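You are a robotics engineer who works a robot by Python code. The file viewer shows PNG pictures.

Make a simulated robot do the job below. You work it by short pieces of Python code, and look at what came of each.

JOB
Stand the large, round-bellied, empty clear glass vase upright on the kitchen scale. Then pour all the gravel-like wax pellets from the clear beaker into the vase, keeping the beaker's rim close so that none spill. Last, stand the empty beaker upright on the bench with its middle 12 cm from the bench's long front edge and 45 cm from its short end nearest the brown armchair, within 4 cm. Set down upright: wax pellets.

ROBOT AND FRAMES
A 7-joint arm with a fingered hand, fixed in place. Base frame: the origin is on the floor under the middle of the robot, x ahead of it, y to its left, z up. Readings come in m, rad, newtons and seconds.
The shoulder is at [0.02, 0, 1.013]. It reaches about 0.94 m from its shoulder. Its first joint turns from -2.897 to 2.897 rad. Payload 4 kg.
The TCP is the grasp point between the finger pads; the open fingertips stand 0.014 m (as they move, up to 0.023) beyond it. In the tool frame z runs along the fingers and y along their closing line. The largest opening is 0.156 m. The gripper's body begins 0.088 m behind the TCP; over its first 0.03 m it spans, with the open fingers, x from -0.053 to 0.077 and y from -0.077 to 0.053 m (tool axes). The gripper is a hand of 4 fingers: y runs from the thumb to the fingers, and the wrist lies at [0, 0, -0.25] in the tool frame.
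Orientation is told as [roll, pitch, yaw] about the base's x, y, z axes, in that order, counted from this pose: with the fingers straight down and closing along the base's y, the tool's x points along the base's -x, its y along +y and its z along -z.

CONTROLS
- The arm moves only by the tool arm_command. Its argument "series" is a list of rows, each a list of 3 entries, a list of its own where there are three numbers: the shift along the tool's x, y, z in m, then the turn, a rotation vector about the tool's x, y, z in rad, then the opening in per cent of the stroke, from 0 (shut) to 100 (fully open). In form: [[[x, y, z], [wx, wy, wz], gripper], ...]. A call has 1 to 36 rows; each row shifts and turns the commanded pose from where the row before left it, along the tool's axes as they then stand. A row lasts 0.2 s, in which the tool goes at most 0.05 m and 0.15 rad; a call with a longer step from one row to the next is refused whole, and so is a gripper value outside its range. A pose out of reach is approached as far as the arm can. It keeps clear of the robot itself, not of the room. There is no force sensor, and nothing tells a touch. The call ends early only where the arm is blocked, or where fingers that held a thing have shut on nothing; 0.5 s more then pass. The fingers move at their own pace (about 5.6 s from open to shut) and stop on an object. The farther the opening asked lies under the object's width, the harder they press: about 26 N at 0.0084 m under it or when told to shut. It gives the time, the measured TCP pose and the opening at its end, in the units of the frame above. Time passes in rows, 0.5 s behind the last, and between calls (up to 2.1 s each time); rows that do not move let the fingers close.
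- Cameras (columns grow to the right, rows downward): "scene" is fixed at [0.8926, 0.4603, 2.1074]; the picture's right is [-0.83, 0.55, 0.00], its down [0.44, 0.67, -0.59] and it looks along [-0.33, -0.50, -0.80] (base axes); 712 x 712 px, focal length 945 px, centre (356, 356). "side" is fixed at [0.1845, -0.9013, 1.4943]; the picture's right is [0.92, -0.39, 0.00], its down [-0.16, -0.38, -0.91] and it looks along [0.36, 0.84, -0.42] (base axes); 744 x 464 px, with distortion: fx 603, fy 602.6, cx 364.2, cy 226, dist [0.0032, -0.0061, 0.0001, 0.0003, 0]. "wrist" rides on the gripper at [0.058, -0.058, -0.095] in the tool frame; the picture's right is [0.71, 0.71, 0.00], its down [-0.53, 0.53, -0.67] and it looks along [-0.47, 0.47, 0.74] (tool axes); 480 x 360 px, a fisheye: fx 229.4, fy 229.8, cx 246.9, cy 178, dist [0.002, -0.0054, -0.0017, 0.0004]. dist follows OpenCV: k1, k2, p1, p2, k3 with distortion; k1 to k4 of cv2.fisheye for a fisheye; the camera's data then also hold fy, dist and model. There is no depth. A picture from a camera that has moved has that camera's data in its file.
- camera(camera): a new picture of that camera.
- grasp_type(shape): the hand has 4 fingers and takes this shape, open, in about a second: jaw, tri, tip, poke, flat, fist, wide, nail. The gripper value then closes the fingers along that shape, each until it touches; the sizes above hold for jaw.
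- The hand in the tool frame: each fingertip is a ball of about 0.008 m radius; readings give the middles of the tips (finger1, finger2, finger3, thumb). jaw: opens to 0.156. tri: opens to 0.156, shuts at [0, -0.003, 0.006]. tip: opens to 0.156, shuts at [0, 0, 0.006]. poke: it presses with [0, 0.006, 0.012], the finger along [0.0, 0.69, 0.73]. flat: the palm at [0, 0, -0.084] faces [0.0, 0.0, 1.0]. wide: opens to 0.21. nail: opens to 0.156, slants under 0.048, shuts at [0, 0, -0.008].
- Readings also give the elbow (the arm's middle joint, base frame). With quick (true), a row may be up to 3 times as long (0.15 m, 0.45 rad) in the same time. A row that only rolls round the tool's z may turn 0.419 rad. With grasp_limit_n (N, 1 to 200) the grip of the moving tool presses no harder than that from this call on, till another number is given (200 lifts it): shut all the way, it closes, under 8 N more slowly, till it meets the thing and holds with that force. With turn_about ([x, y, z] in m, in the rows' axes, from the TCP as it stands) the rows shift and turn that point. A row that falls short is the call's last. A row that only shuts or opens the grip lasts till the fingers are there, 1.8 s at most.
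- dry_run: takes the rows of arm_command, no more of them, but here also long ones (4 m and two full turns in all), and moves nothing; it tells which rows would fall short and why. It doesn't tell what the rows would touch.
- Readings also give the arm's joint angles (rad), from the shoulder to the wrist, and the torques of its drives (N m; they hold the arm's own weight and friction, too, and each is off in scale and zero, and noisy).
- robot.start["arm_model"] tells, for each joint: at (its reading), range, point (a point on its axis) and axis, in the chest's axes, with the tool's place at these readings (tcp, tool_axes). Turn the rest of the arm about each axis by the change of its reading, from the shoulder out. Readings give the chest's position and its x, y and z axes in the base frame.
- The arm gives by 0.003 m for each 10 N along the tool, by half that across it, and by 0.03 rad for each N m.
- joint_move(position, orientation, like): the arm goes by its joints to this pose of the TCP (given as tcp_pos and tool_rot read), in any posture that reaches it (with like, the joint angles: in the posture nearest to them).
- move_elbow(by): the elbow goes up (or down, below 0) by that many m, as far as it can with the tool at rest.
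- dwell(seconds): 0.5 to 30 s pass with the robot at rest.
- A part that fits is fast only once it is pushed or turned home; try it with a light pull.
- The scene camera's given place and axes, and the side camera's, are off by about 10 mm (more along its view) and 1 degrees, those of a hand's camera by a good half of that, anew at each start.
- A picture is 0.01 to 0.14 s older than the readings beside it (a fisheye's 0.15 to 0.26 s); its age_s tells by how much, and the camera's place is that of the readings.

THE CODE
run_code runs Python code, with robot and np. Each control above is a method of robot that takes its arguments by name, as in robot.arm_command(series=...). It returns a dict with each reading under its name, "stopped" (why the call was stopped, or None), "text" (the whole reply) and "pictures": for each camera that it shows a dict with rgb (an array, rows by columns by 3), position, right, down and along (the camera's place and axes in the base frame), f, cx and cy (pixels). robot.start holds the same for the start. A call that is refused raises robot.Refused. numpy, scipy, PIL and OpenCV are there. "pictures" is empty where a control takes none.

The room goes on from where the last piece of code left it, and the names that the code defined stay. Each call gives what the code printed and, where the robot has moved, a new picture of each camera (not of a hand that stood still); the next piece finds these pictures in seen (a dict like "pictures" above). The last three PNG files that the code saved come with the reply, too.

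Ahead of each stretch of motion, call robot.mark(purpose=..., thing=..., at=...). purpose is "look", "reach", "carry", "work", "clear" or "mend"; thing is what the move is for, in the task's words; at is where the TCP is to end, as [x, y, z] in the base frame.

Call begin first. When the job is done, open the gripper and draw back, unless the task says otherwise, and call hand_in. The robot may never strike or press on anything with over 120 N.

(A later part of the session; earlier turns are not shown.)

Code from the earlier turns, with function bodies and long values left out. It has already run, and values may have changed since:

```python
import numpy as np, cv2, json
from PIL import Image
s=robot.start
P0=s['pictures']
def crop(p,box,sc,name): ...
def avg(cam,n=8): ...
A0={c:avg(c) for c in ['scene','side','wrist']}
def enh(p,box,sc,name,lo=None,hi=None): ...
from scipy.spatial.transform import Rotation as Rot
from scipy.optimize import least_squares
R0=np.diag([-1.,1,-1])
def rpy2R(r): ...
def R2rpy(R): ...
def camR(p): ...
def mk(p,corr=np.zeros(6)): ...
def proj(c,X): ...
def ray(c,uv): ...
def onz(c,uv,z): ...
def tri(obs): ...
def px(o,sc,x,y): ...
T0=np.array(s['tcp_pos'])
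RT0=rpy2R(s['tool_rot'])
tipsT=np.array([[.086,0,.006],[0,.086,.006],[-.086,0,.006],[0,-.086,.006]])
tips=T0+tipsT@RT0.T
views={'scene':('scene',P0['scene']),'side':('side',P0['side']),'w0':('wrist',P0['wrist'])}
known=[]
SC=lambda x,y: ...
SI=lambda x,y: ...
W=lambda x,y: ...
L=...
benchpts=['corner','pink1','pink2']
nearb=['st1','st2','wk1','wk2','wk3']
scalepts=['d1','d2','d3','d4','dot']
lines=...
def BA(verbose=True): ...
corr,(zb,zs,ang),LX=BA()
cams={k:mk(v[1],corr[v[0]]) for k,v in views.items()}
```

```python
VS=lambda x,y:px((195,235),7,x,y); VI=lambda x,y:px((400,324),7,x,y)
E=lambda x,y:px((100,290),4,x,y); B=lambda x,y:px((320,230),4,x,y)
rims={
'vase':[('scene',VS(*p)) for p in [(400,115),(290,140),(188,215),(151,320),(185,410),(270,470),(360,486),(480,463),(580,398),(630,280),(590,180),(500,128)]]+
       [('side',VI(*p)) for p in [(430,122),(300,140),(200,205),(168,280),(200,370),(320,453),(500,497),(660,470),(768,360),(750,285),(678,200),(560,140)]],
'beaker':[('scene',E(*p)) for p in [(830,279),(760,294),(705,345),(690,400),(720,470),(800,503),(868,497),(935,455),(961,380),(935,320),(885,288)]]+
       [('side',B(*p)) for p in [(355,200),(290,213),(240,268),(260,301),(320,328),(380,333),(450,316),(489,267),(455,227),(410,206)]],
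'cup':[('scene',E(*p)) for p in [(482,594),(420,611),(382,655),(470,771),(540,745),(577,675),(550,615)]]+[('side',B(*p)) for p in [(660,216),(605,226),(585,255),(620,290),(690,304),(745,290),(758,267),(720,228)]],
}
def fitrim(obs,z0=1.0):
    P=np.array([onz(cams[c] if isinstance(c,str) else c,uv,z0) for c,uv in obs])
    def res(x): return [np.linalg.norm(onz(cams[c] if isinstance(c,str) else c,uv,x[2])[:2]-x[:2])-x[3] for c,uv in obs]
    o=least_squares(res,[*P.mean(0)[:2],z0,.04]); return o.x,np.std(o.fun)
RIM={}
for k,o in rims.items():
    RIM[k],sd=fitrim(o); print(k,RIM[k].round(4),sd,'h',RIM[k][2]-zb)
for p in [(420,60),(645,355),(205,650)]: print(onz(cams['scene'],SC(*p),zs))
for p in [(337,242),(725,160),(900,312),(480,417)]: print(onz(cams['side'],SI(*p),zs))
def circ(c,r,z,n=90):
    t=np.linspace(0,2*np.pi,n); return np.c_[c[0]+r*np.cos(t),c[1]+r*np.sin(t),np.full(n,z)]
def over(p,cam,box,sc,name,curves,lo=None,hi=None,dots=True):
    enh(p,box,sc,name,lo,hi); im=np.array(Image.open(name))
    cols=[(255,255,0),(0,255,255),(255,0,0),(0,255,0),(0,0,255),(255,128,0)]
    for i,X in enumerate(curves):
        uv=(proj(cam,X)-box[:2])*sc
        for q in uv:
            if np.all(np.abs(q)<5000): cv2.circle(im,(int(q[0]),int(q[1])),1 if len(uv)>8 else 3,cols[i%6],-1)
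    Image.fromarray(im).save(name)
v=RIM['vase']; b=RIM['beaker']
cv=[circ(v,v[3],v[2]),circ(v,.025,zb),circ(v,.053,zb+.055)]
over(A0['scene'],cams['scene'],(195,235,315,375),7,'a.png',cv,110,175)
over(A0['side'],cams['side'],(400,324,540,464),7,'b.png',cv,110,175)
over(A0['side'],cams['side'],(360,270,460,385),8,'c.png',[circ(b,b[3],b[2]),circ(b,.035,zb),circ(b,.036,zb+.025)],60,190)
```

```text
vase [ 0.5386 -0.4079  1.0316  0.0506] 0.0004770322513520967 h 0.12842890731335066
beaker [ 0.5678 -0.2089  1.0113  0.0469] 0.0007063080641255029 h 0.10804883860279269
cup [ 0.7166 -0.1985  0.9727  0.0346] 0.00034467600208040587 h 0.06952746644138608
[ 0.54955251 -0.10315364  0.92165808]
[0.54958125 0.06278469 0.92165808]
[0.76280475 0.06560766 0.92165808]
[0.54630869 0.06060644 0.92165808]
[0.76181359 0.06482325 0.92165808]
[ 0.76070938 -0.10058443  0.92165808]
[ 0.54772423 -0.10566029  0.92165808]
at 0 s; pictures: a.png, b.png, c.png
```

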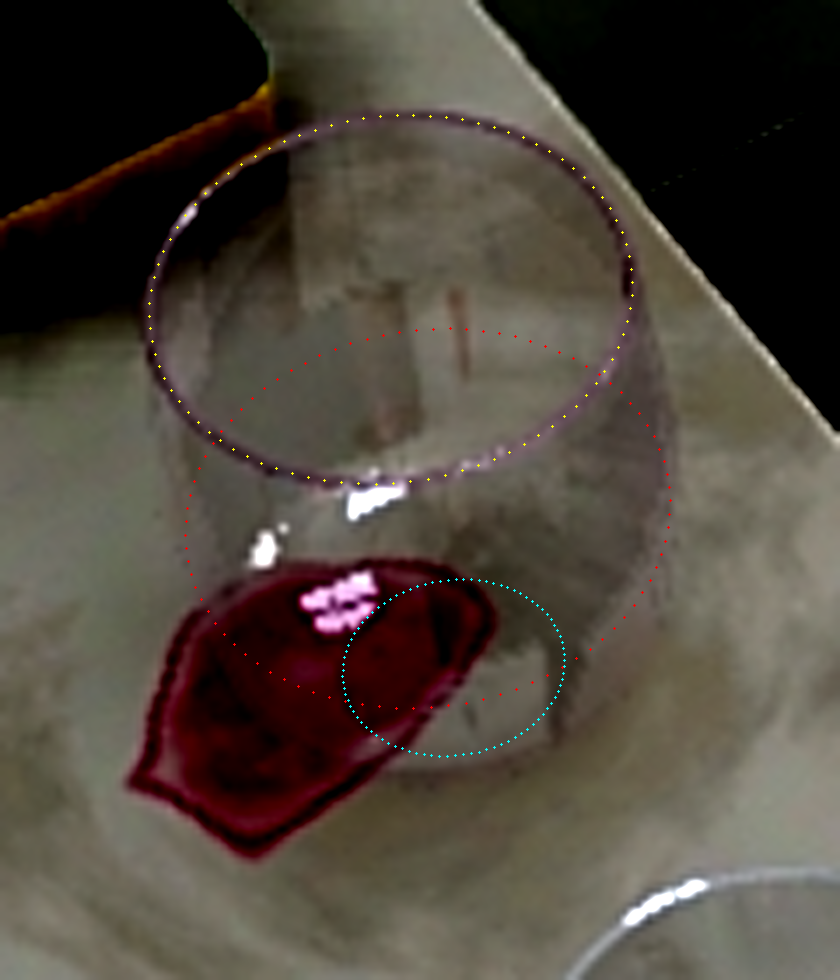

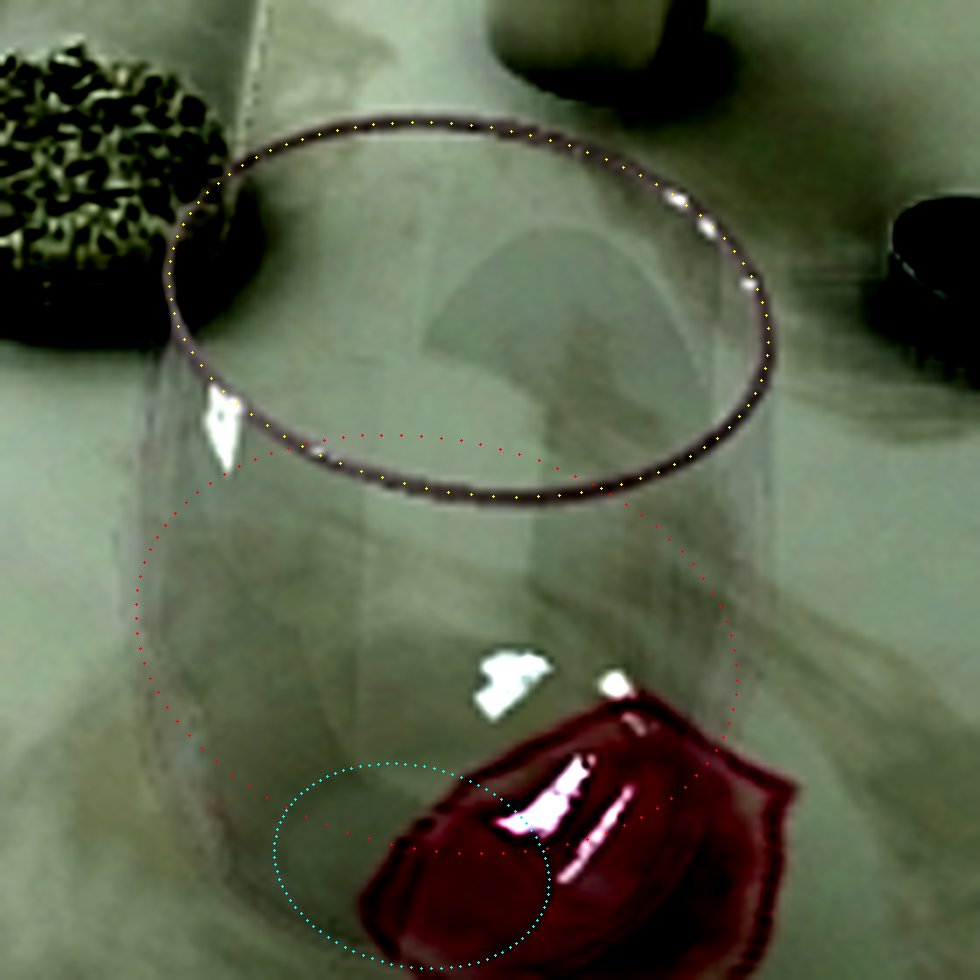

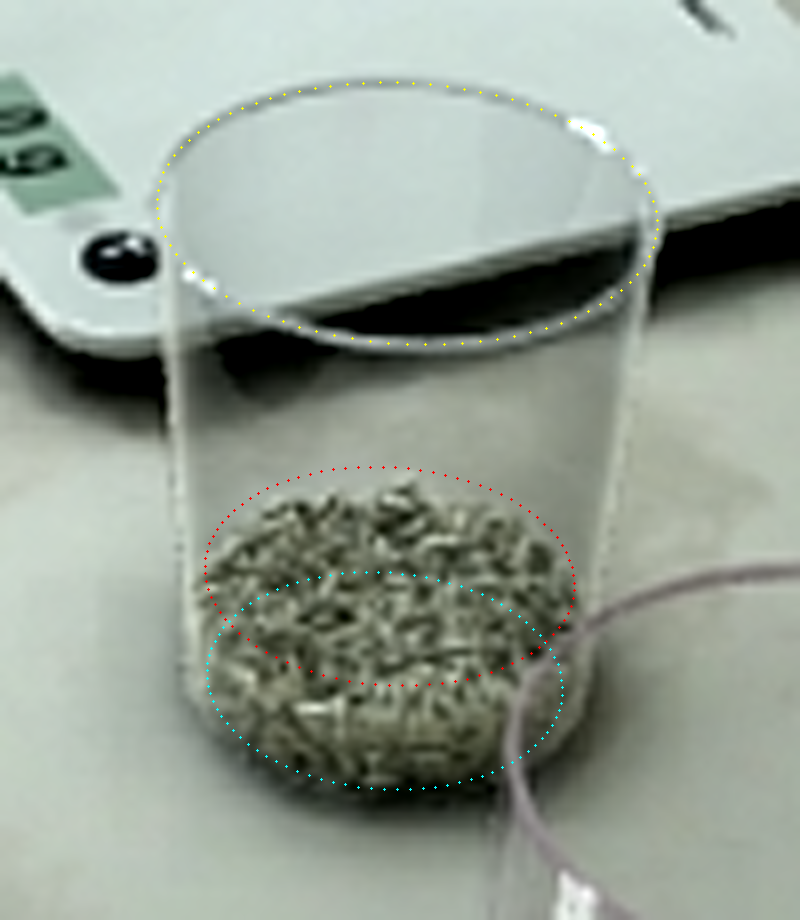

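```python
# finger joints from the side picture (fingers 1 and 3 lie in the tool's xz plane)
def onplane(c,uv,p0,n):
    d=ray(c,uv); return c['C']+d*((p0-c['C'])@n)/(d@n)
for nm,p in dict(b1=(283,340),pip1=(165,548),dip1=(133,698),tip1=(125,785),b3=(652,322),pip3=(795,495),dip3=(852,626),tip3=(872,703)).items():
    print(nm,((onplane(cams['side'],px((130,0),6,*p),T0,RT0[:,1])-T0)@RT0).round(4))
# vase silhouette: closest approach of rays to the axis
def sil(c,uv,ax):
    d=ray(c,uv); t=((ax[:2]-c['C'][:2])@d[:2])/(d[:2]@d[:2]); X=c['C']+t*d
    return round(np.linalg.norm(X[:2]-ax[:2]),4),round(X[2]-zb,4)
print([sil(cams['side'],VI(*p),v) for p in [(145,360),(128,470),(120,570),(128,680),(150,770),(185,850),(778,430),(776,520),(765,620),(745,710)]])
print([sil(cams['scene'],VS(*p),v) for p in [(655,330),(678,430),(682,500),(672,600),(155,400),(168,520)]])
print([sil(cams['side'],px((360,270),8,*p),b) for p in [(163,300),(170,420),(178,560),(187,690),(652,290),(636,400),(615,540),(598,680)]])
am=s['arm_model']; CH=np.array([0,0,1.0135])
def FK(q):
    R=np.eye(3); t=np.zeros(3); pts=[]
    for i in range(7):
        a=np.array(am['axis'][i]); a/=np.linalg.norm(a); p=np.array(am['point'][i])
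        pts.append(R@p+t+CH)
        Ri=Rot.from_rotvec(a*(q[i]-am['at'][i])).as_matrix()
        t=t+R@(p-Ri@p); R=R@Ri
    return R@np.array(am['tcp'])+t+CH, R@np.array(am['tool_axes']).T, np.array(pts)
q=np.array(am['at']); q[3]=0.035; pp=FK(q)[2]; print('max wrist',np.linalg.norm(pp[5]-pp[1]))
SH=np.array([.02,0,1.0135])
def wd(p,R): return np.linalg.norm(p-.25*R[:,2]-SH)
def Rz(a): return Rot.from_euler('z',a,degrees=True).as_matrix()
def hv(az): return np.array([np.cos(np.radians(az)),np.sin(np.radians(az)),0])
def lean(az,a): # tips the up direction toward azimuth az by a degrees
    return Rot.from_rotvec(np.cross([0,0,1],hv(az))*np.radians(a)).as_matrix()
CMD=[T0.copy(),RT0.copy()]
def torows(poses,start=None):
    p,R=start or CMD; rows=[]
    for P,Q,g in poses:
        rows.append([[float(x) for x in R.T@(P-p)],[float(x) for x in Rot.from_matrix(R.T@Q).as_rotvec()],float(g)]); p,R=P,Q
    return rows
from scipy.interpolate import CubicSpline
from scipy.spatial.transform import RotationSpline, Slerp
def ease(t): return (1-np.cos(np.pi*t))/2
def path(wps,n,start=None,ez=ease):
    # wps: (pos,R,grip); smooth curve through them, eased at both ends
    p,R=start or CMD
    Ps=np.array([p]+[w[0] for w in wps]); Rs=Rot.from_matrix([R]+[w[1] for w in wps])
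    d=np.linalg.norm(np.diff(Ps,axis=0),axis=1)+.15*(Rs[:-1].inv()*Rs[1:]).magnitude()
    k=np.r_[0,np.cumsum(d)]/d.sum(); k[-1]=1
    cs=CubicSpline(k,Ps,bc_type='natural'); rv=(Rs*Rs[0].inv()).as_rotvec()
    from scipy.interpolate import PchipInterpolator as PC
    cs=PC(k,Ps); cr=PC(k,rv); out=[]
    for t in ez(np.arange(1,n+1)/n):
        i=min(max(np.searchsorted(k,t)-1,0),len(wps)-1)
        out.append((cs(t),Rot.from_rotvec(cr(t)).as_matrix()@R,wps[i][2]))
    return out
azv=np.degrees(np.arctan2(v[1],v[0]-.02))
Rv=lean(azv+180,10)@Rz(azv+45)@R0
Gv=np.array([v[0],v[1],v[2]-.035])-.012*Rv[:,2]
Pv=Gv-.065*Rv[:,2]
print(azv,Gv,Pv,wd(Gv,Rv),wd(Pv,Rv))
ps=path([(Pv-.06*Rv[:,2]+[-.015,.025,0],Rv,100),(Pv,Rv,100)],17)
print([round(wd(p,R),3) for p,R,g in ps])
r=robot.dry_run(series=torows(ps+[(Gv,Rv,100)])); print(r)
```

```text
b1 [ 0.0402 -0.     -0.0876]
pip1 [ 0.0706 -0.     -0.0448]
dip1 [ 0.0817  0.     -0.0125]
tip1 [ 0.0861 -0.      0.0069]
b3 [-0.0405 -0.     -0.0867]
pip3 [-0.0707 -0.     -0.0456]
dip3 [-0.0824 -0.     -0.0137]
tip3 [-0.0862 -0.      0.0053]
[(np.float64(0.0539), np.float64(0.1094)), (np.float64(0.0558), np.float64(0.0851)), (np.float64(0.0562), np.float64(0.0625)), (np.float64(0.0536), np.float64(0.037)), (np.float64(0.0486), np.float64(0.0158)), (np.float64(0.0413), np.float64(-0.0032)), (np.float64(0.0541), np.float64(0.1136)), (np.float64(0.0558), np.float64(0.0949)), (np.float64(0.0562), np.float64(0.073)), (np.float64(0.055), np.float64(0.0523))]
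[(np.float64(0.054), np.float64(0.1079)), (np.float64(0.0563), np.float64(0.0741)), (np.float64(0.0554), np.float64(0.05)), (np.float64(0.0506), np.float64(0.0148)), (np.float64(0.0526), np.float64(0.1109)), (np.float64(0.0553), np.float64(0.0715))]
[(np.float64(0.0454), np.float64(0.0862)), (np.float64(0.0435), np.float64(0.059)), (np.float64(0.0413), np.float64(0.0264)), (np.float64(0.0389), np.float64(-0.0047)), (np.float64(0.0468), np.float64(0.0947)), (np.float64(0.0453), np.float64(0.0699)), (np.float64(0.0432), np.float64(0.0375)), (np.float64(0.0418), np.float64(0.0042))]
max wrist 0.6910977898464937
-38.18468336035619 [ 0.53695079 -0.40657644  1.00844796] [ 0.52807886 -0.39959875  1.07246046] 0.6599075419484819 0.6758028873262439
[np.float64(0.595), np.float64(0.599), np.float64(0.604), np.float64(0.61), np.float64(0.617), np.float64(0.624), np.float64(0.631), np.float64(0.638), np.float64(0.645), np.float64(0.652), np.float64(0.66), np.float64(0.667), np.float64(0.674), np.float64(0.676), np.float64(0.676), np.float64(0.676), np.float64(0.676)]
{'stopped': None, 'text': 'every row is in reach\nfingertips at the last pose, as now bent (base frame): [[0.455, -0.418, 0.992], [0.53, -0.322, 0.992], [0.624, -0.396, 1.014], [0.549, -0.492, 1.014]]', 'every row is in reach': '', 'fingertips at the last pose, as now bent (base frame)': [[0.455, -0.418, 0.992], [0.53, -0.322, 0.992], [0.624, -0.396, 1.014], [0.549, -0.492, 1.014]], 'pictures': {}}
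at 0 s; pictures: scene, wrist, side
```

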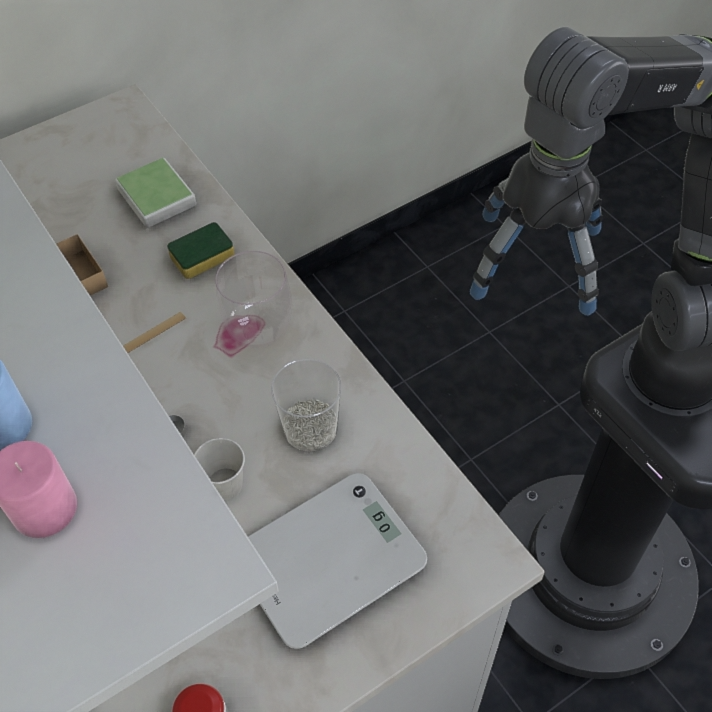

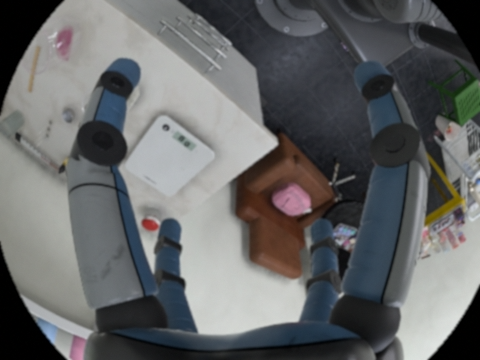

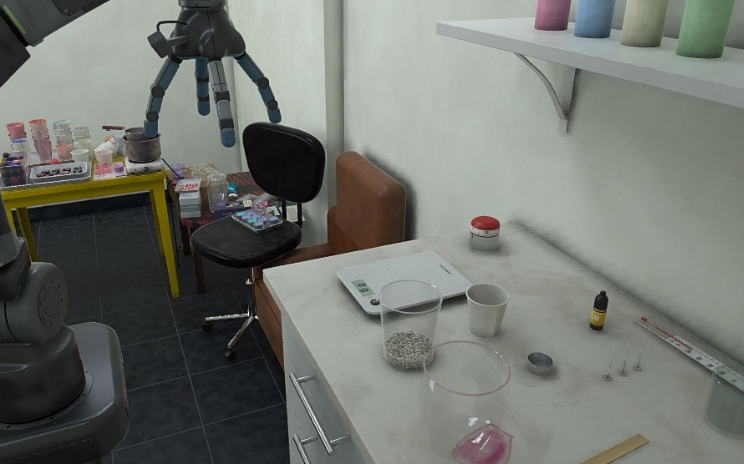

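```python
LOG=[]
def go(poses,**kw):
    rows=torows(poses)
    r=robot.arm_command(series=rows,**kw)
    CMD[0]=np.array(poses[-1][0]); CMD[1]=poses[-1][1]; LOG.append(r)
    print(r['text']); print('stopped',r['stopped'])
    print('err',(np.array(r['tcp_pos'])-CMD[0]).round(4),Rot.from_matrix(rpy2R(r['tool_rot'])@CMD[1].T).as_rotvec().round(4))
    return r
def steps(poses,start=None):
    rows=torows(poses,start); return max(np.linalg.norm(r[0]) for r in rows),max(np.linalg.norm(r[1]) for r in rows)
ps=path([(Pv-.06*Rv[:,2]+[-.015,.025,0],Rv,100),(Pv,Rv,100)],18)
print(steps(ps))
robot.mark(purpose='reach',thing='clear glass vase',at=Gv.tolist())
r1=go(ps)
```

```text
(np.float64(0.03863473961072206), np.float64(0.025807811176433985))
time: 4.2
tcp_pos: [0.5283, -0.3992, 1.0736]
tool_rot: [-0.126, -0.121, 0.123]
gripper_width: 0.1559
shape: jaw
fingertips: [[0.0862, -0.0007, 0.0064], [-0.0002, 0.0853, 0.006], [-0.0858, -0.0004, 0.0068], [0.0, -0.086, 0.006]]
joint angles: [-2.105, -0.948, -1.922, 0.667, 2.171, -1.695, 1.059]
joint torques: [-0.34, 19.57, 4.08, -4.76, -0.11, 0.31, -0.05]
elbow: [0.1879, -0.2168, 1.1931]
joints allow a turn about the tool's z of: [1.92, -4.014]
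chest position: [0.0002, 0.0001, 1.0136]
chest axes: [[1.0, 0.0, 0.0], [0.0, 1.0, 0.0], [0.0, 0.0, 1.0]]
stopped None
err [0.0002 0.0004 0.0011] [-0.0022  0.0018 -0.0038]
at 4 s; pictures: scene, wrist, side
```

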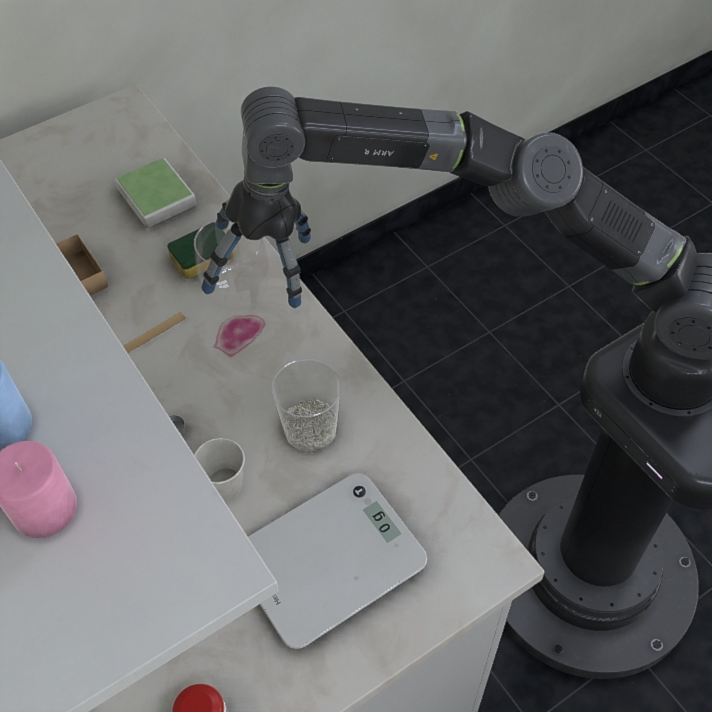

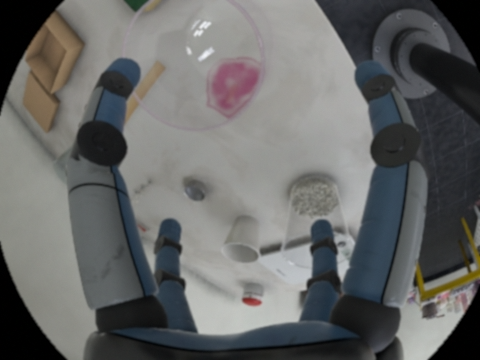

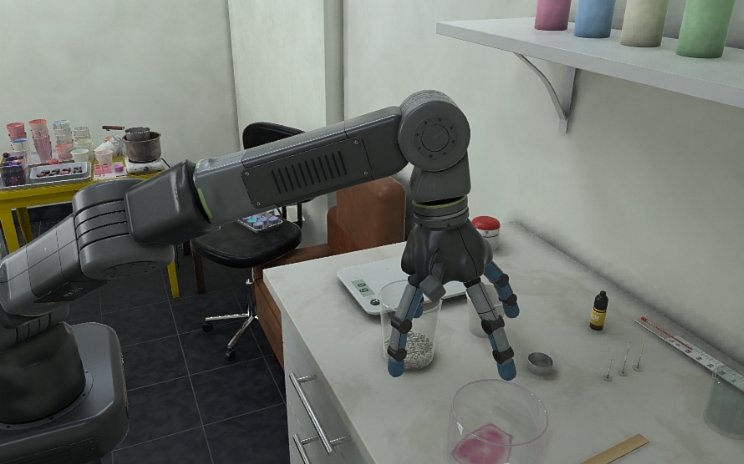

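```python
A1={c:avg(c,8 if c!='wrist' else 16) for c in ['scene','side','wrist']}
enh(A1['scene'],(180,190,330,330),7,'a.png',20,190)
enh(A1['side'],(380,290,570,464),5.5,'b.png',60,180)
enh(A1['wrist'],(90,0,370,320),3.5,'c.png',90,210)
print('lowest tip on path',min((p+tipsT@R.T)[:,2].min() for p,R,g in ps)-.008)
```

```text
scene 0.690412759708155 None
side 0.7192263828848344 None
wrist 5.867788424717913 None
lowest tip on path 1.047991862612248
at 4 s; pictures: a.png, b.png, c.png
```

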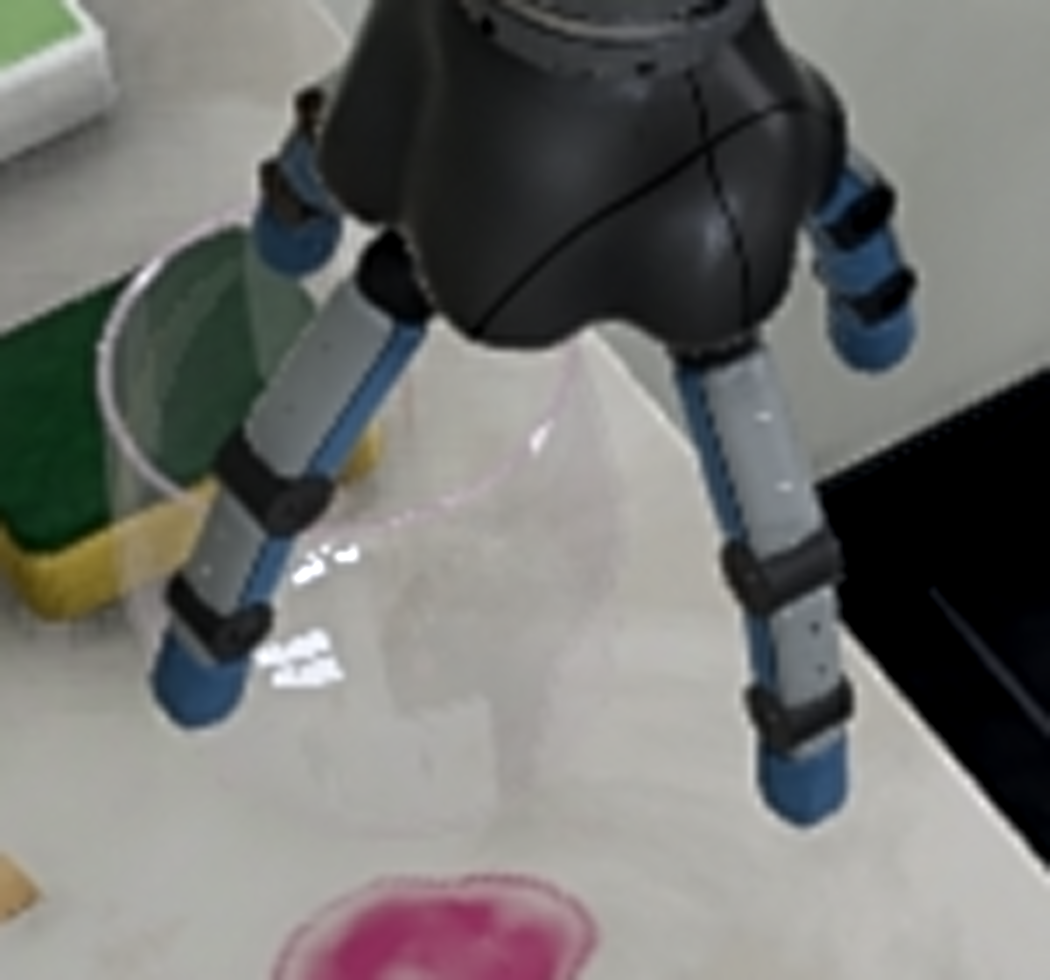

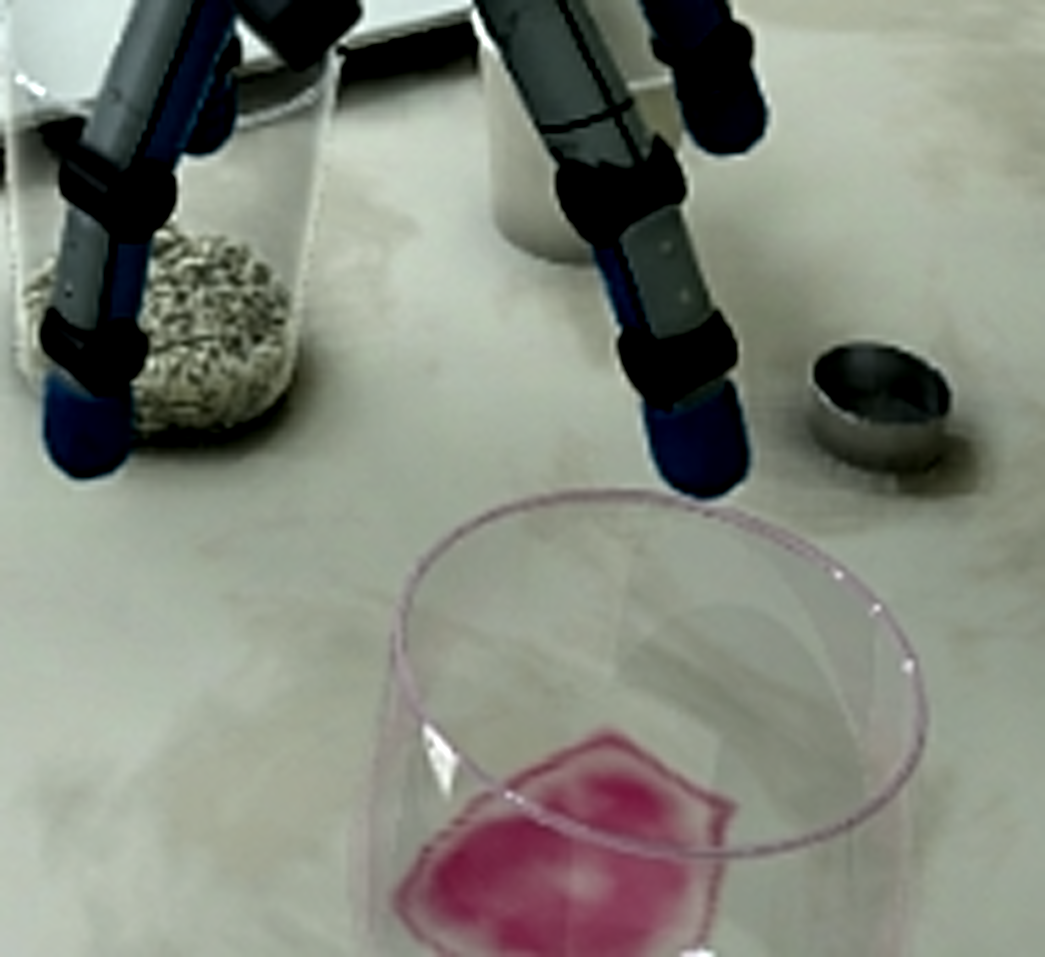

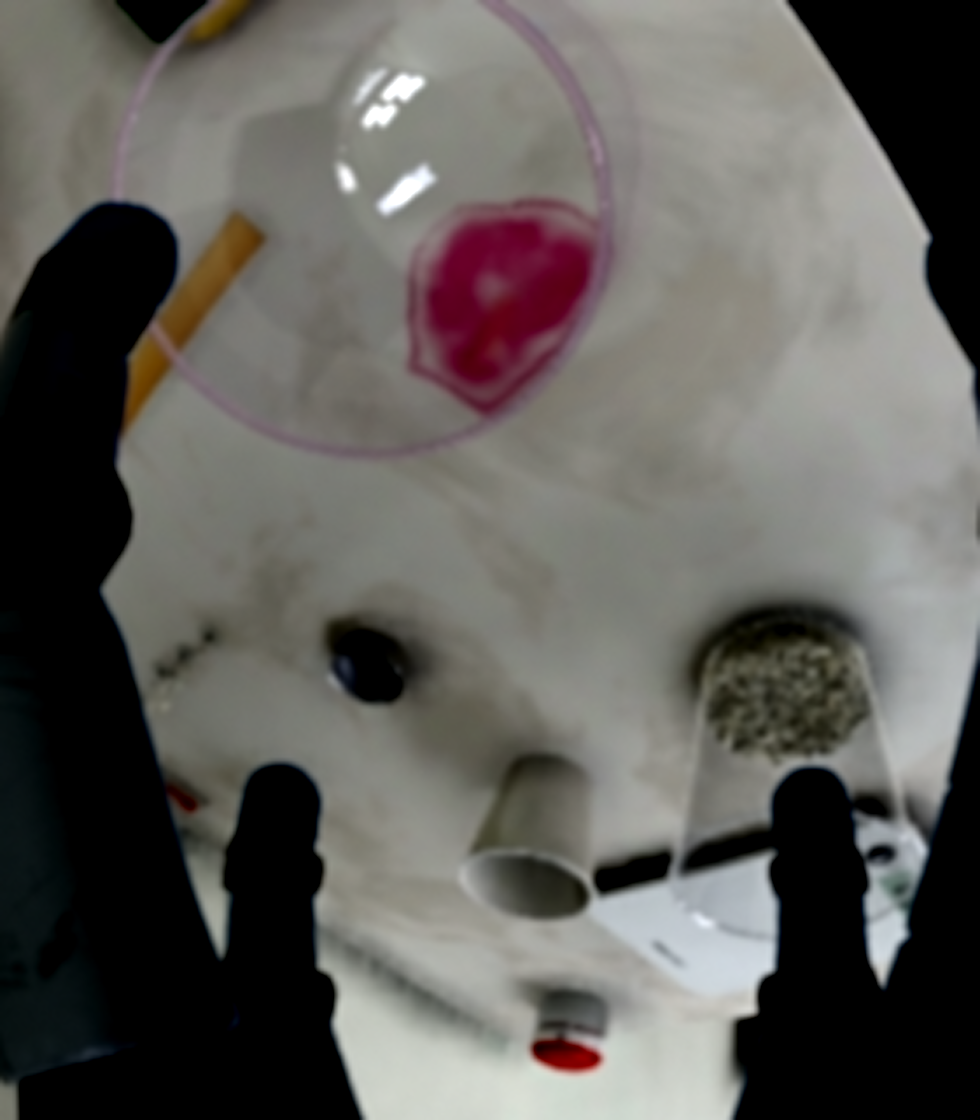

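```python
def pose(r): return np.array(r['tcp_pos']),rpy2R(r['tool_rot'])
T1,RT1=pose(r1); tips1=T1+np.array(r1['fingertips'])@RT1.T
S1=lambda x,y:px((180,190),7,x,y); I1=lambda x,y:px((380,290),5.5,x,y); W1=lambda x,y:px((90,0),3.5,x,y)
for i,(a,b_) in enumerate(zip([(872,331),(803,783),(198,686),(295,235)],[(87,436),(200,118),(724,116),(701,450)])):
    print(proj(cams['scene'],tips1[i])-S1(*a),proj(cams['side'],tips1[i])-I1(*b_))
    known.append(('scene',tips1[i],S1(*a),.7)); known.append(('side',tips1[i],I1(*b_),.8))
views['w1']=('wrist',A1['wrist'])
L['pink1']['w1']=W1(408,368); L['pink2']['w1']=W1(488,417); L['st2']['w1']=W1(253,223)
L['wk1']['w1']=W1(210,635); L['wk2']['w1']=W1(184,655); L['wk3']['w1']=W1(162,672); L['button']['w1']=W1(881,853)
corr,(zb,zs,ang),LX=BA()
cams={k:mk(v_[1],corr[v_[0]]) for k,v_ in views.items()}
rims['vase1']=[('scene',S1(*p)) for p in [(230,220),(150,272),(106,365),(125,440),(175,490),(370,528),(450,500),(540,437),(575,360)]]+\
 [('side',I1(*p)) for p in [(610,493),(480,520),(401,630),(430,725),(510,796),(620,840),(740,853),(870,808),(922,715),(908,665),(877,608),(838,574)]]+\
 [('w1',W1(*p)) for p in [(160,60),(122,160),(175,360),(260,425),(370,456),(470,432),(560,350),(604,230),(597,150),(550,55),(500,5)]]
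rims['beaker']+=[('w1',W1(*p)) for p in [(672,885),(705,920),(750,937),(885,915)]]
for k,o in rims.items():
    RIM[k],sd=fitrim(o); print(k,RIM[k].round(4),sd,'h',RIM[k][2]-zb)
for p in [(215,222),(233,243),(184,269),(168,246)]: print('sponge',onz(cams['scene'],p,zb+.03))
```

```text
[[-1.37724892 -0.16124016]] [[2.08007472 1.27407073]]
[[-1.75476532 -0.7980597 ]] [[1.28061385 1.40396915]]
[[-1.3448921  -0.61576135]] [[2.00530274 2.21779568]]
[[-0.65896844 -0.0409278 ]] [[1.47536919 1.17680904]]
cost 24.422241309145203 164 1.8727044265797375
{'scene': array([-0.0112, -0.0014,  0.0209, -0.0129, -0.0148,  0.0153]), 'side': array([ 0.0025,  0.0044,  0.0057, -0.0041,  0.0099, -0.005 ]), 'wrist': array([ 0.0008, -0.0011, -0.0081,  0.0035,  0.0066, -0.0065])}
[0.9017253  0.92016684 0.00443724] [0.00108116 0.00105469 0.00186891]
corner [0.4296 0.1521 0.9014] [0.0011 0.001  0.0012]
button [ 0.5731 -0.0756  0.9212] [0.0009 0.0009 0.0012]
d1 [ 0.5616 -0.0503  0.9202] [0.001  0.0009 0.0011]
d2 [ 0.5845 -0.0499  0.9205] [0.001  0.0009 0.0011]
d3 [0.5848 0.0093 0.9201] [0.001  0.0009 0.0011]
d4 [0.5613 0.0086 0.9201] [0.001  0.0009 0.0011]
dot [0.6463 0.0267 0.9199] [0.0011 0.001  0.0012]
shelfT [0.7951 0.1491 1.3607] [0.0012 0.0016 0.0015]
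shelfB [0.7958 0.1493 1.3406] [0.0012 0.0016 0.0015]
pink1 [ 0.6167 -0.4229  0.9021] [0.0008 0.0008 0.0011]
pink2 [ 0.604  -0.3892  0.9018] [0.0008 0.0008 0.0011]
st1 [ 0.7744 -0.4921  0.9029] [0.0016 0.0012 0.0014]
st2 [ 0.6252 -0.5062  0.9028] [0.001  0.001  0.0013]
wk1 [ 0.8189 -0.3798  0.9032] [0.0016 0.0011 0.0013]
wk2 [ 0.8489 -0.38    0.9033] [0.0017 0.0011 0.0014]
wk3 [ 0.8785 -0.3797  0.9034] [0.0018 0.0012 0.0014]
vase [ 0.5396 -0.41    1.0307  0.0509] 0.0004653762650292565 h 0.12899014469294867
beaker [ 0.5692 -0.2101  1.0105  0.0473] 0.0008452527721531508 h 0.10873800875724915
cup [ 0.7187 -0.1998  0.9717  0.0347] 0.0003610481469629975 h 0.06996939934834356
vase1 [ 0.5316 -0.4841  1.0321  0.0518] 0.006390471875380366 h 0.13041455444605
sponge [ 0.49515629 -0.63046701  0.9317253 ]
sponge [ 0.49356103 -0.57120603  0.9317253 ]
sponge [ 0.58730292 -0.56697257  0.9317253 ]
sponge [ 0.58577846 -0.62706013  0.9317253 ]
at 4 s; pictures: none, as the robot has not moved
```

```python
def fitfix(obs,z):
    P=np.array([onz(cams[c] if isinstance(c,str) else c,uv,z) for c,uv in obs])[:,:2]
    o=least_squares(lambda x:np.linalg.norm(P-x[:2],axis=1)-x[2],[*P.mean(0),.05]); return o.x.round(4),np.std(o.fun).round(4)
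for c in ['scene','side','w1']:
    print(c,fitfix([o for o in rims['vase1'] if o[0]==c],1.0307))
print({c:(A1[c]['age_s'],seen[c]['age_s']) for c in A1})
print(A1['wrist']['position'],seen['wrist']['position'])
N={c:robot.camera(camera=c) for c in A1}
print(N['side']['text'])
N={c:N[c]['pictures'][c] for c in N}
Image.fromarray(np.hstack([seen['wrist']['rgb'],N['wrist']['rgb']])).save('a.png')
Image.fromarray(cv2.resize(np.hstack([seen['side']['rgb'][300:,380:600],N['side']['rgb'][300:,380:600]]),None,fx=2.5,fy=2.5)).save('b.png')
v1=RIM['vase1']
over(A1['wrist'],cams['w1'],(90,0,370,320),3.5,'c.png',[circ(v1,.0509,1.0307),circ(RIM['beaker'],.047,1.0105),circ(RIM['cup'],.0347,.9717),tips1],40,210)
```

```text
scene (array([ 0.5309, -0.4923,  0.0506]), np.float64(0.0006))
side (array([ 0.5316, -0.4888,  0.0507]), np.float64(0.0004))
w1 (array([ 0.5344, -0.4709,  0.0511]), np.float64(0.0005))
{'scene': (0.024, 0.024), 'side': (0.039, 0.039), 'wrist': (0.233, 0.233)}
[ 0.4672 -0.4526  1.1667] [ 0.4672 -0.4526  1.1667]
taken
at 4 s; pictures: a.png, b.png, c.png
```

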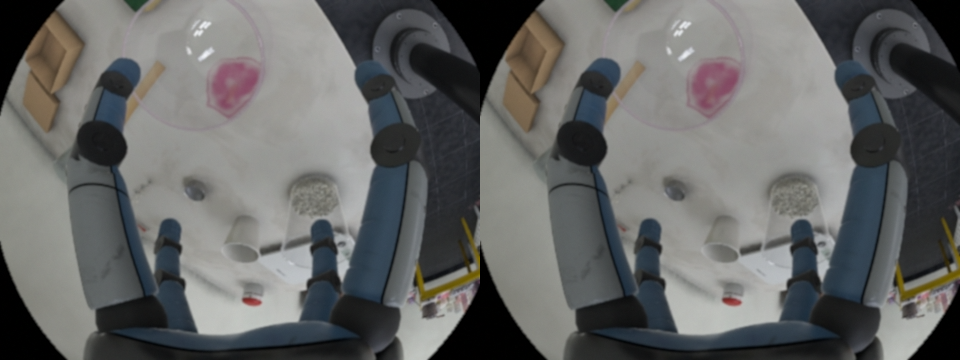

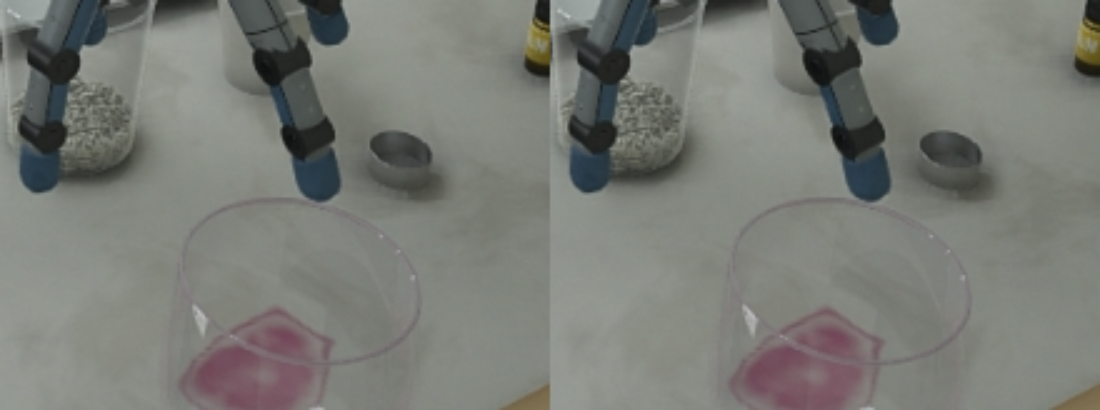

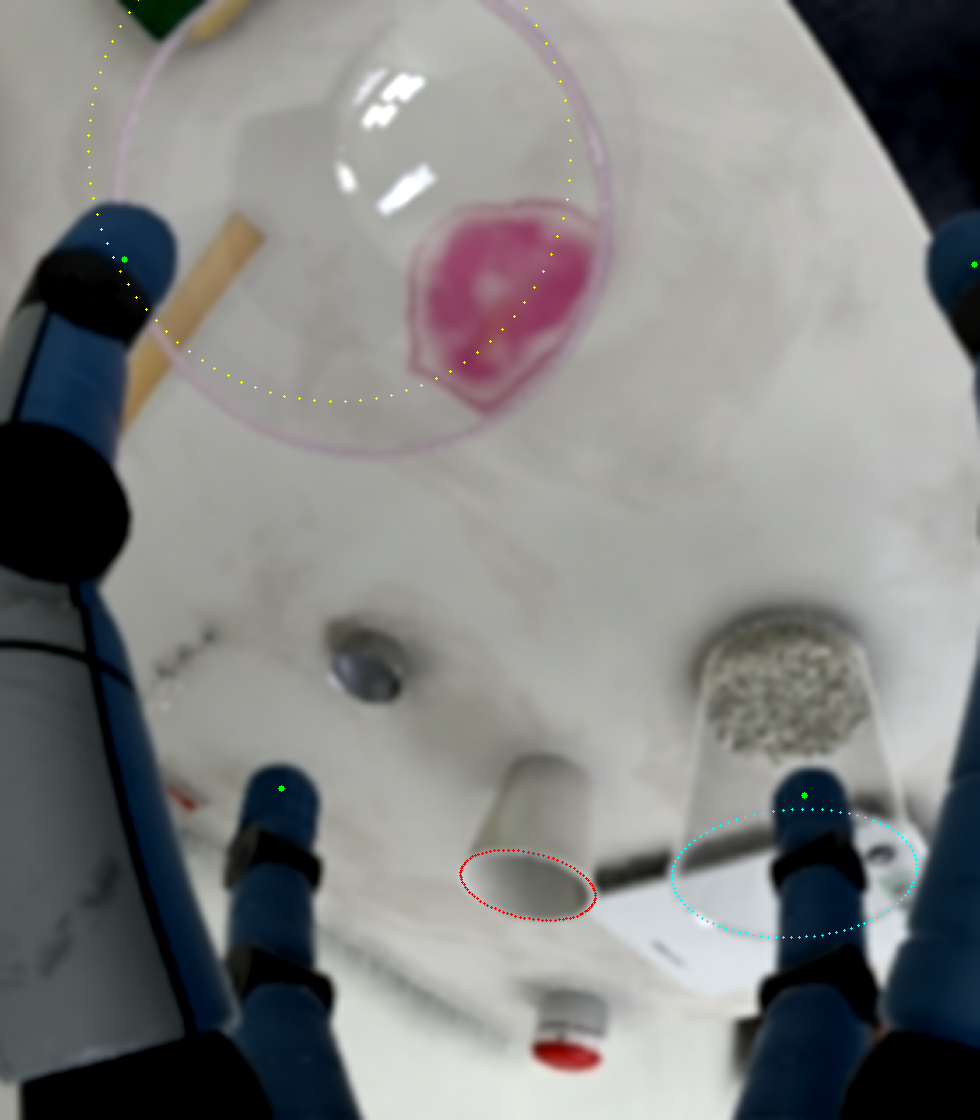

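```python
r=robot.dwell(seconds=1.0); print(r['text'])
A2={c:avg(c,6 if c!='wrist' else 12) for c in ['scene','side','wrist']}
enh(A2['scene'],(160,180,310,320),7,'a.png',20,190)
enh(A2['side'],(420,340,600,464),6,'b.png',60,180)
enh(A2['wrist'],(60,0,300,180),4.5,'c.png',70,210)
```

```text
time: 5.2
tcp_pos: [0.5283, -0.399, 1.0736]
tool_rot: [-0.126, -0.121, 0.121]
gripper_width: 0.1559
shape: jaw
fingertips: [[0.0862, -0.0007, 0.0064], [-0.0002, 0.0853, 0.006], [-0.0858, -0.0004, 0.0068], [0.0, -0.086, 0.006]]
joint angles: [-2.105, -0.946, -1.922, 0.668, 2.171, -1.695, 1.061]
joint torques: [0.05, 19.86, 4.17, -4.39, -0.1, 0.24, 0.01]
elbow: [0.1907, -0.2136, 1.1942]
chest position: [0.0002, 0.0001, 1.0136]
chest axes: [[1.0, 0.0, 0.0], [0.0, 1.0, 0.0], [0.0, 0.0, 1.0]]
scene 0.6632978574898647 None
side 0.691837447645319 None
wrist 2.560699670386179 None
at 5 s; pictures: scene, wrist, side, a.png, b.png, c.png
```

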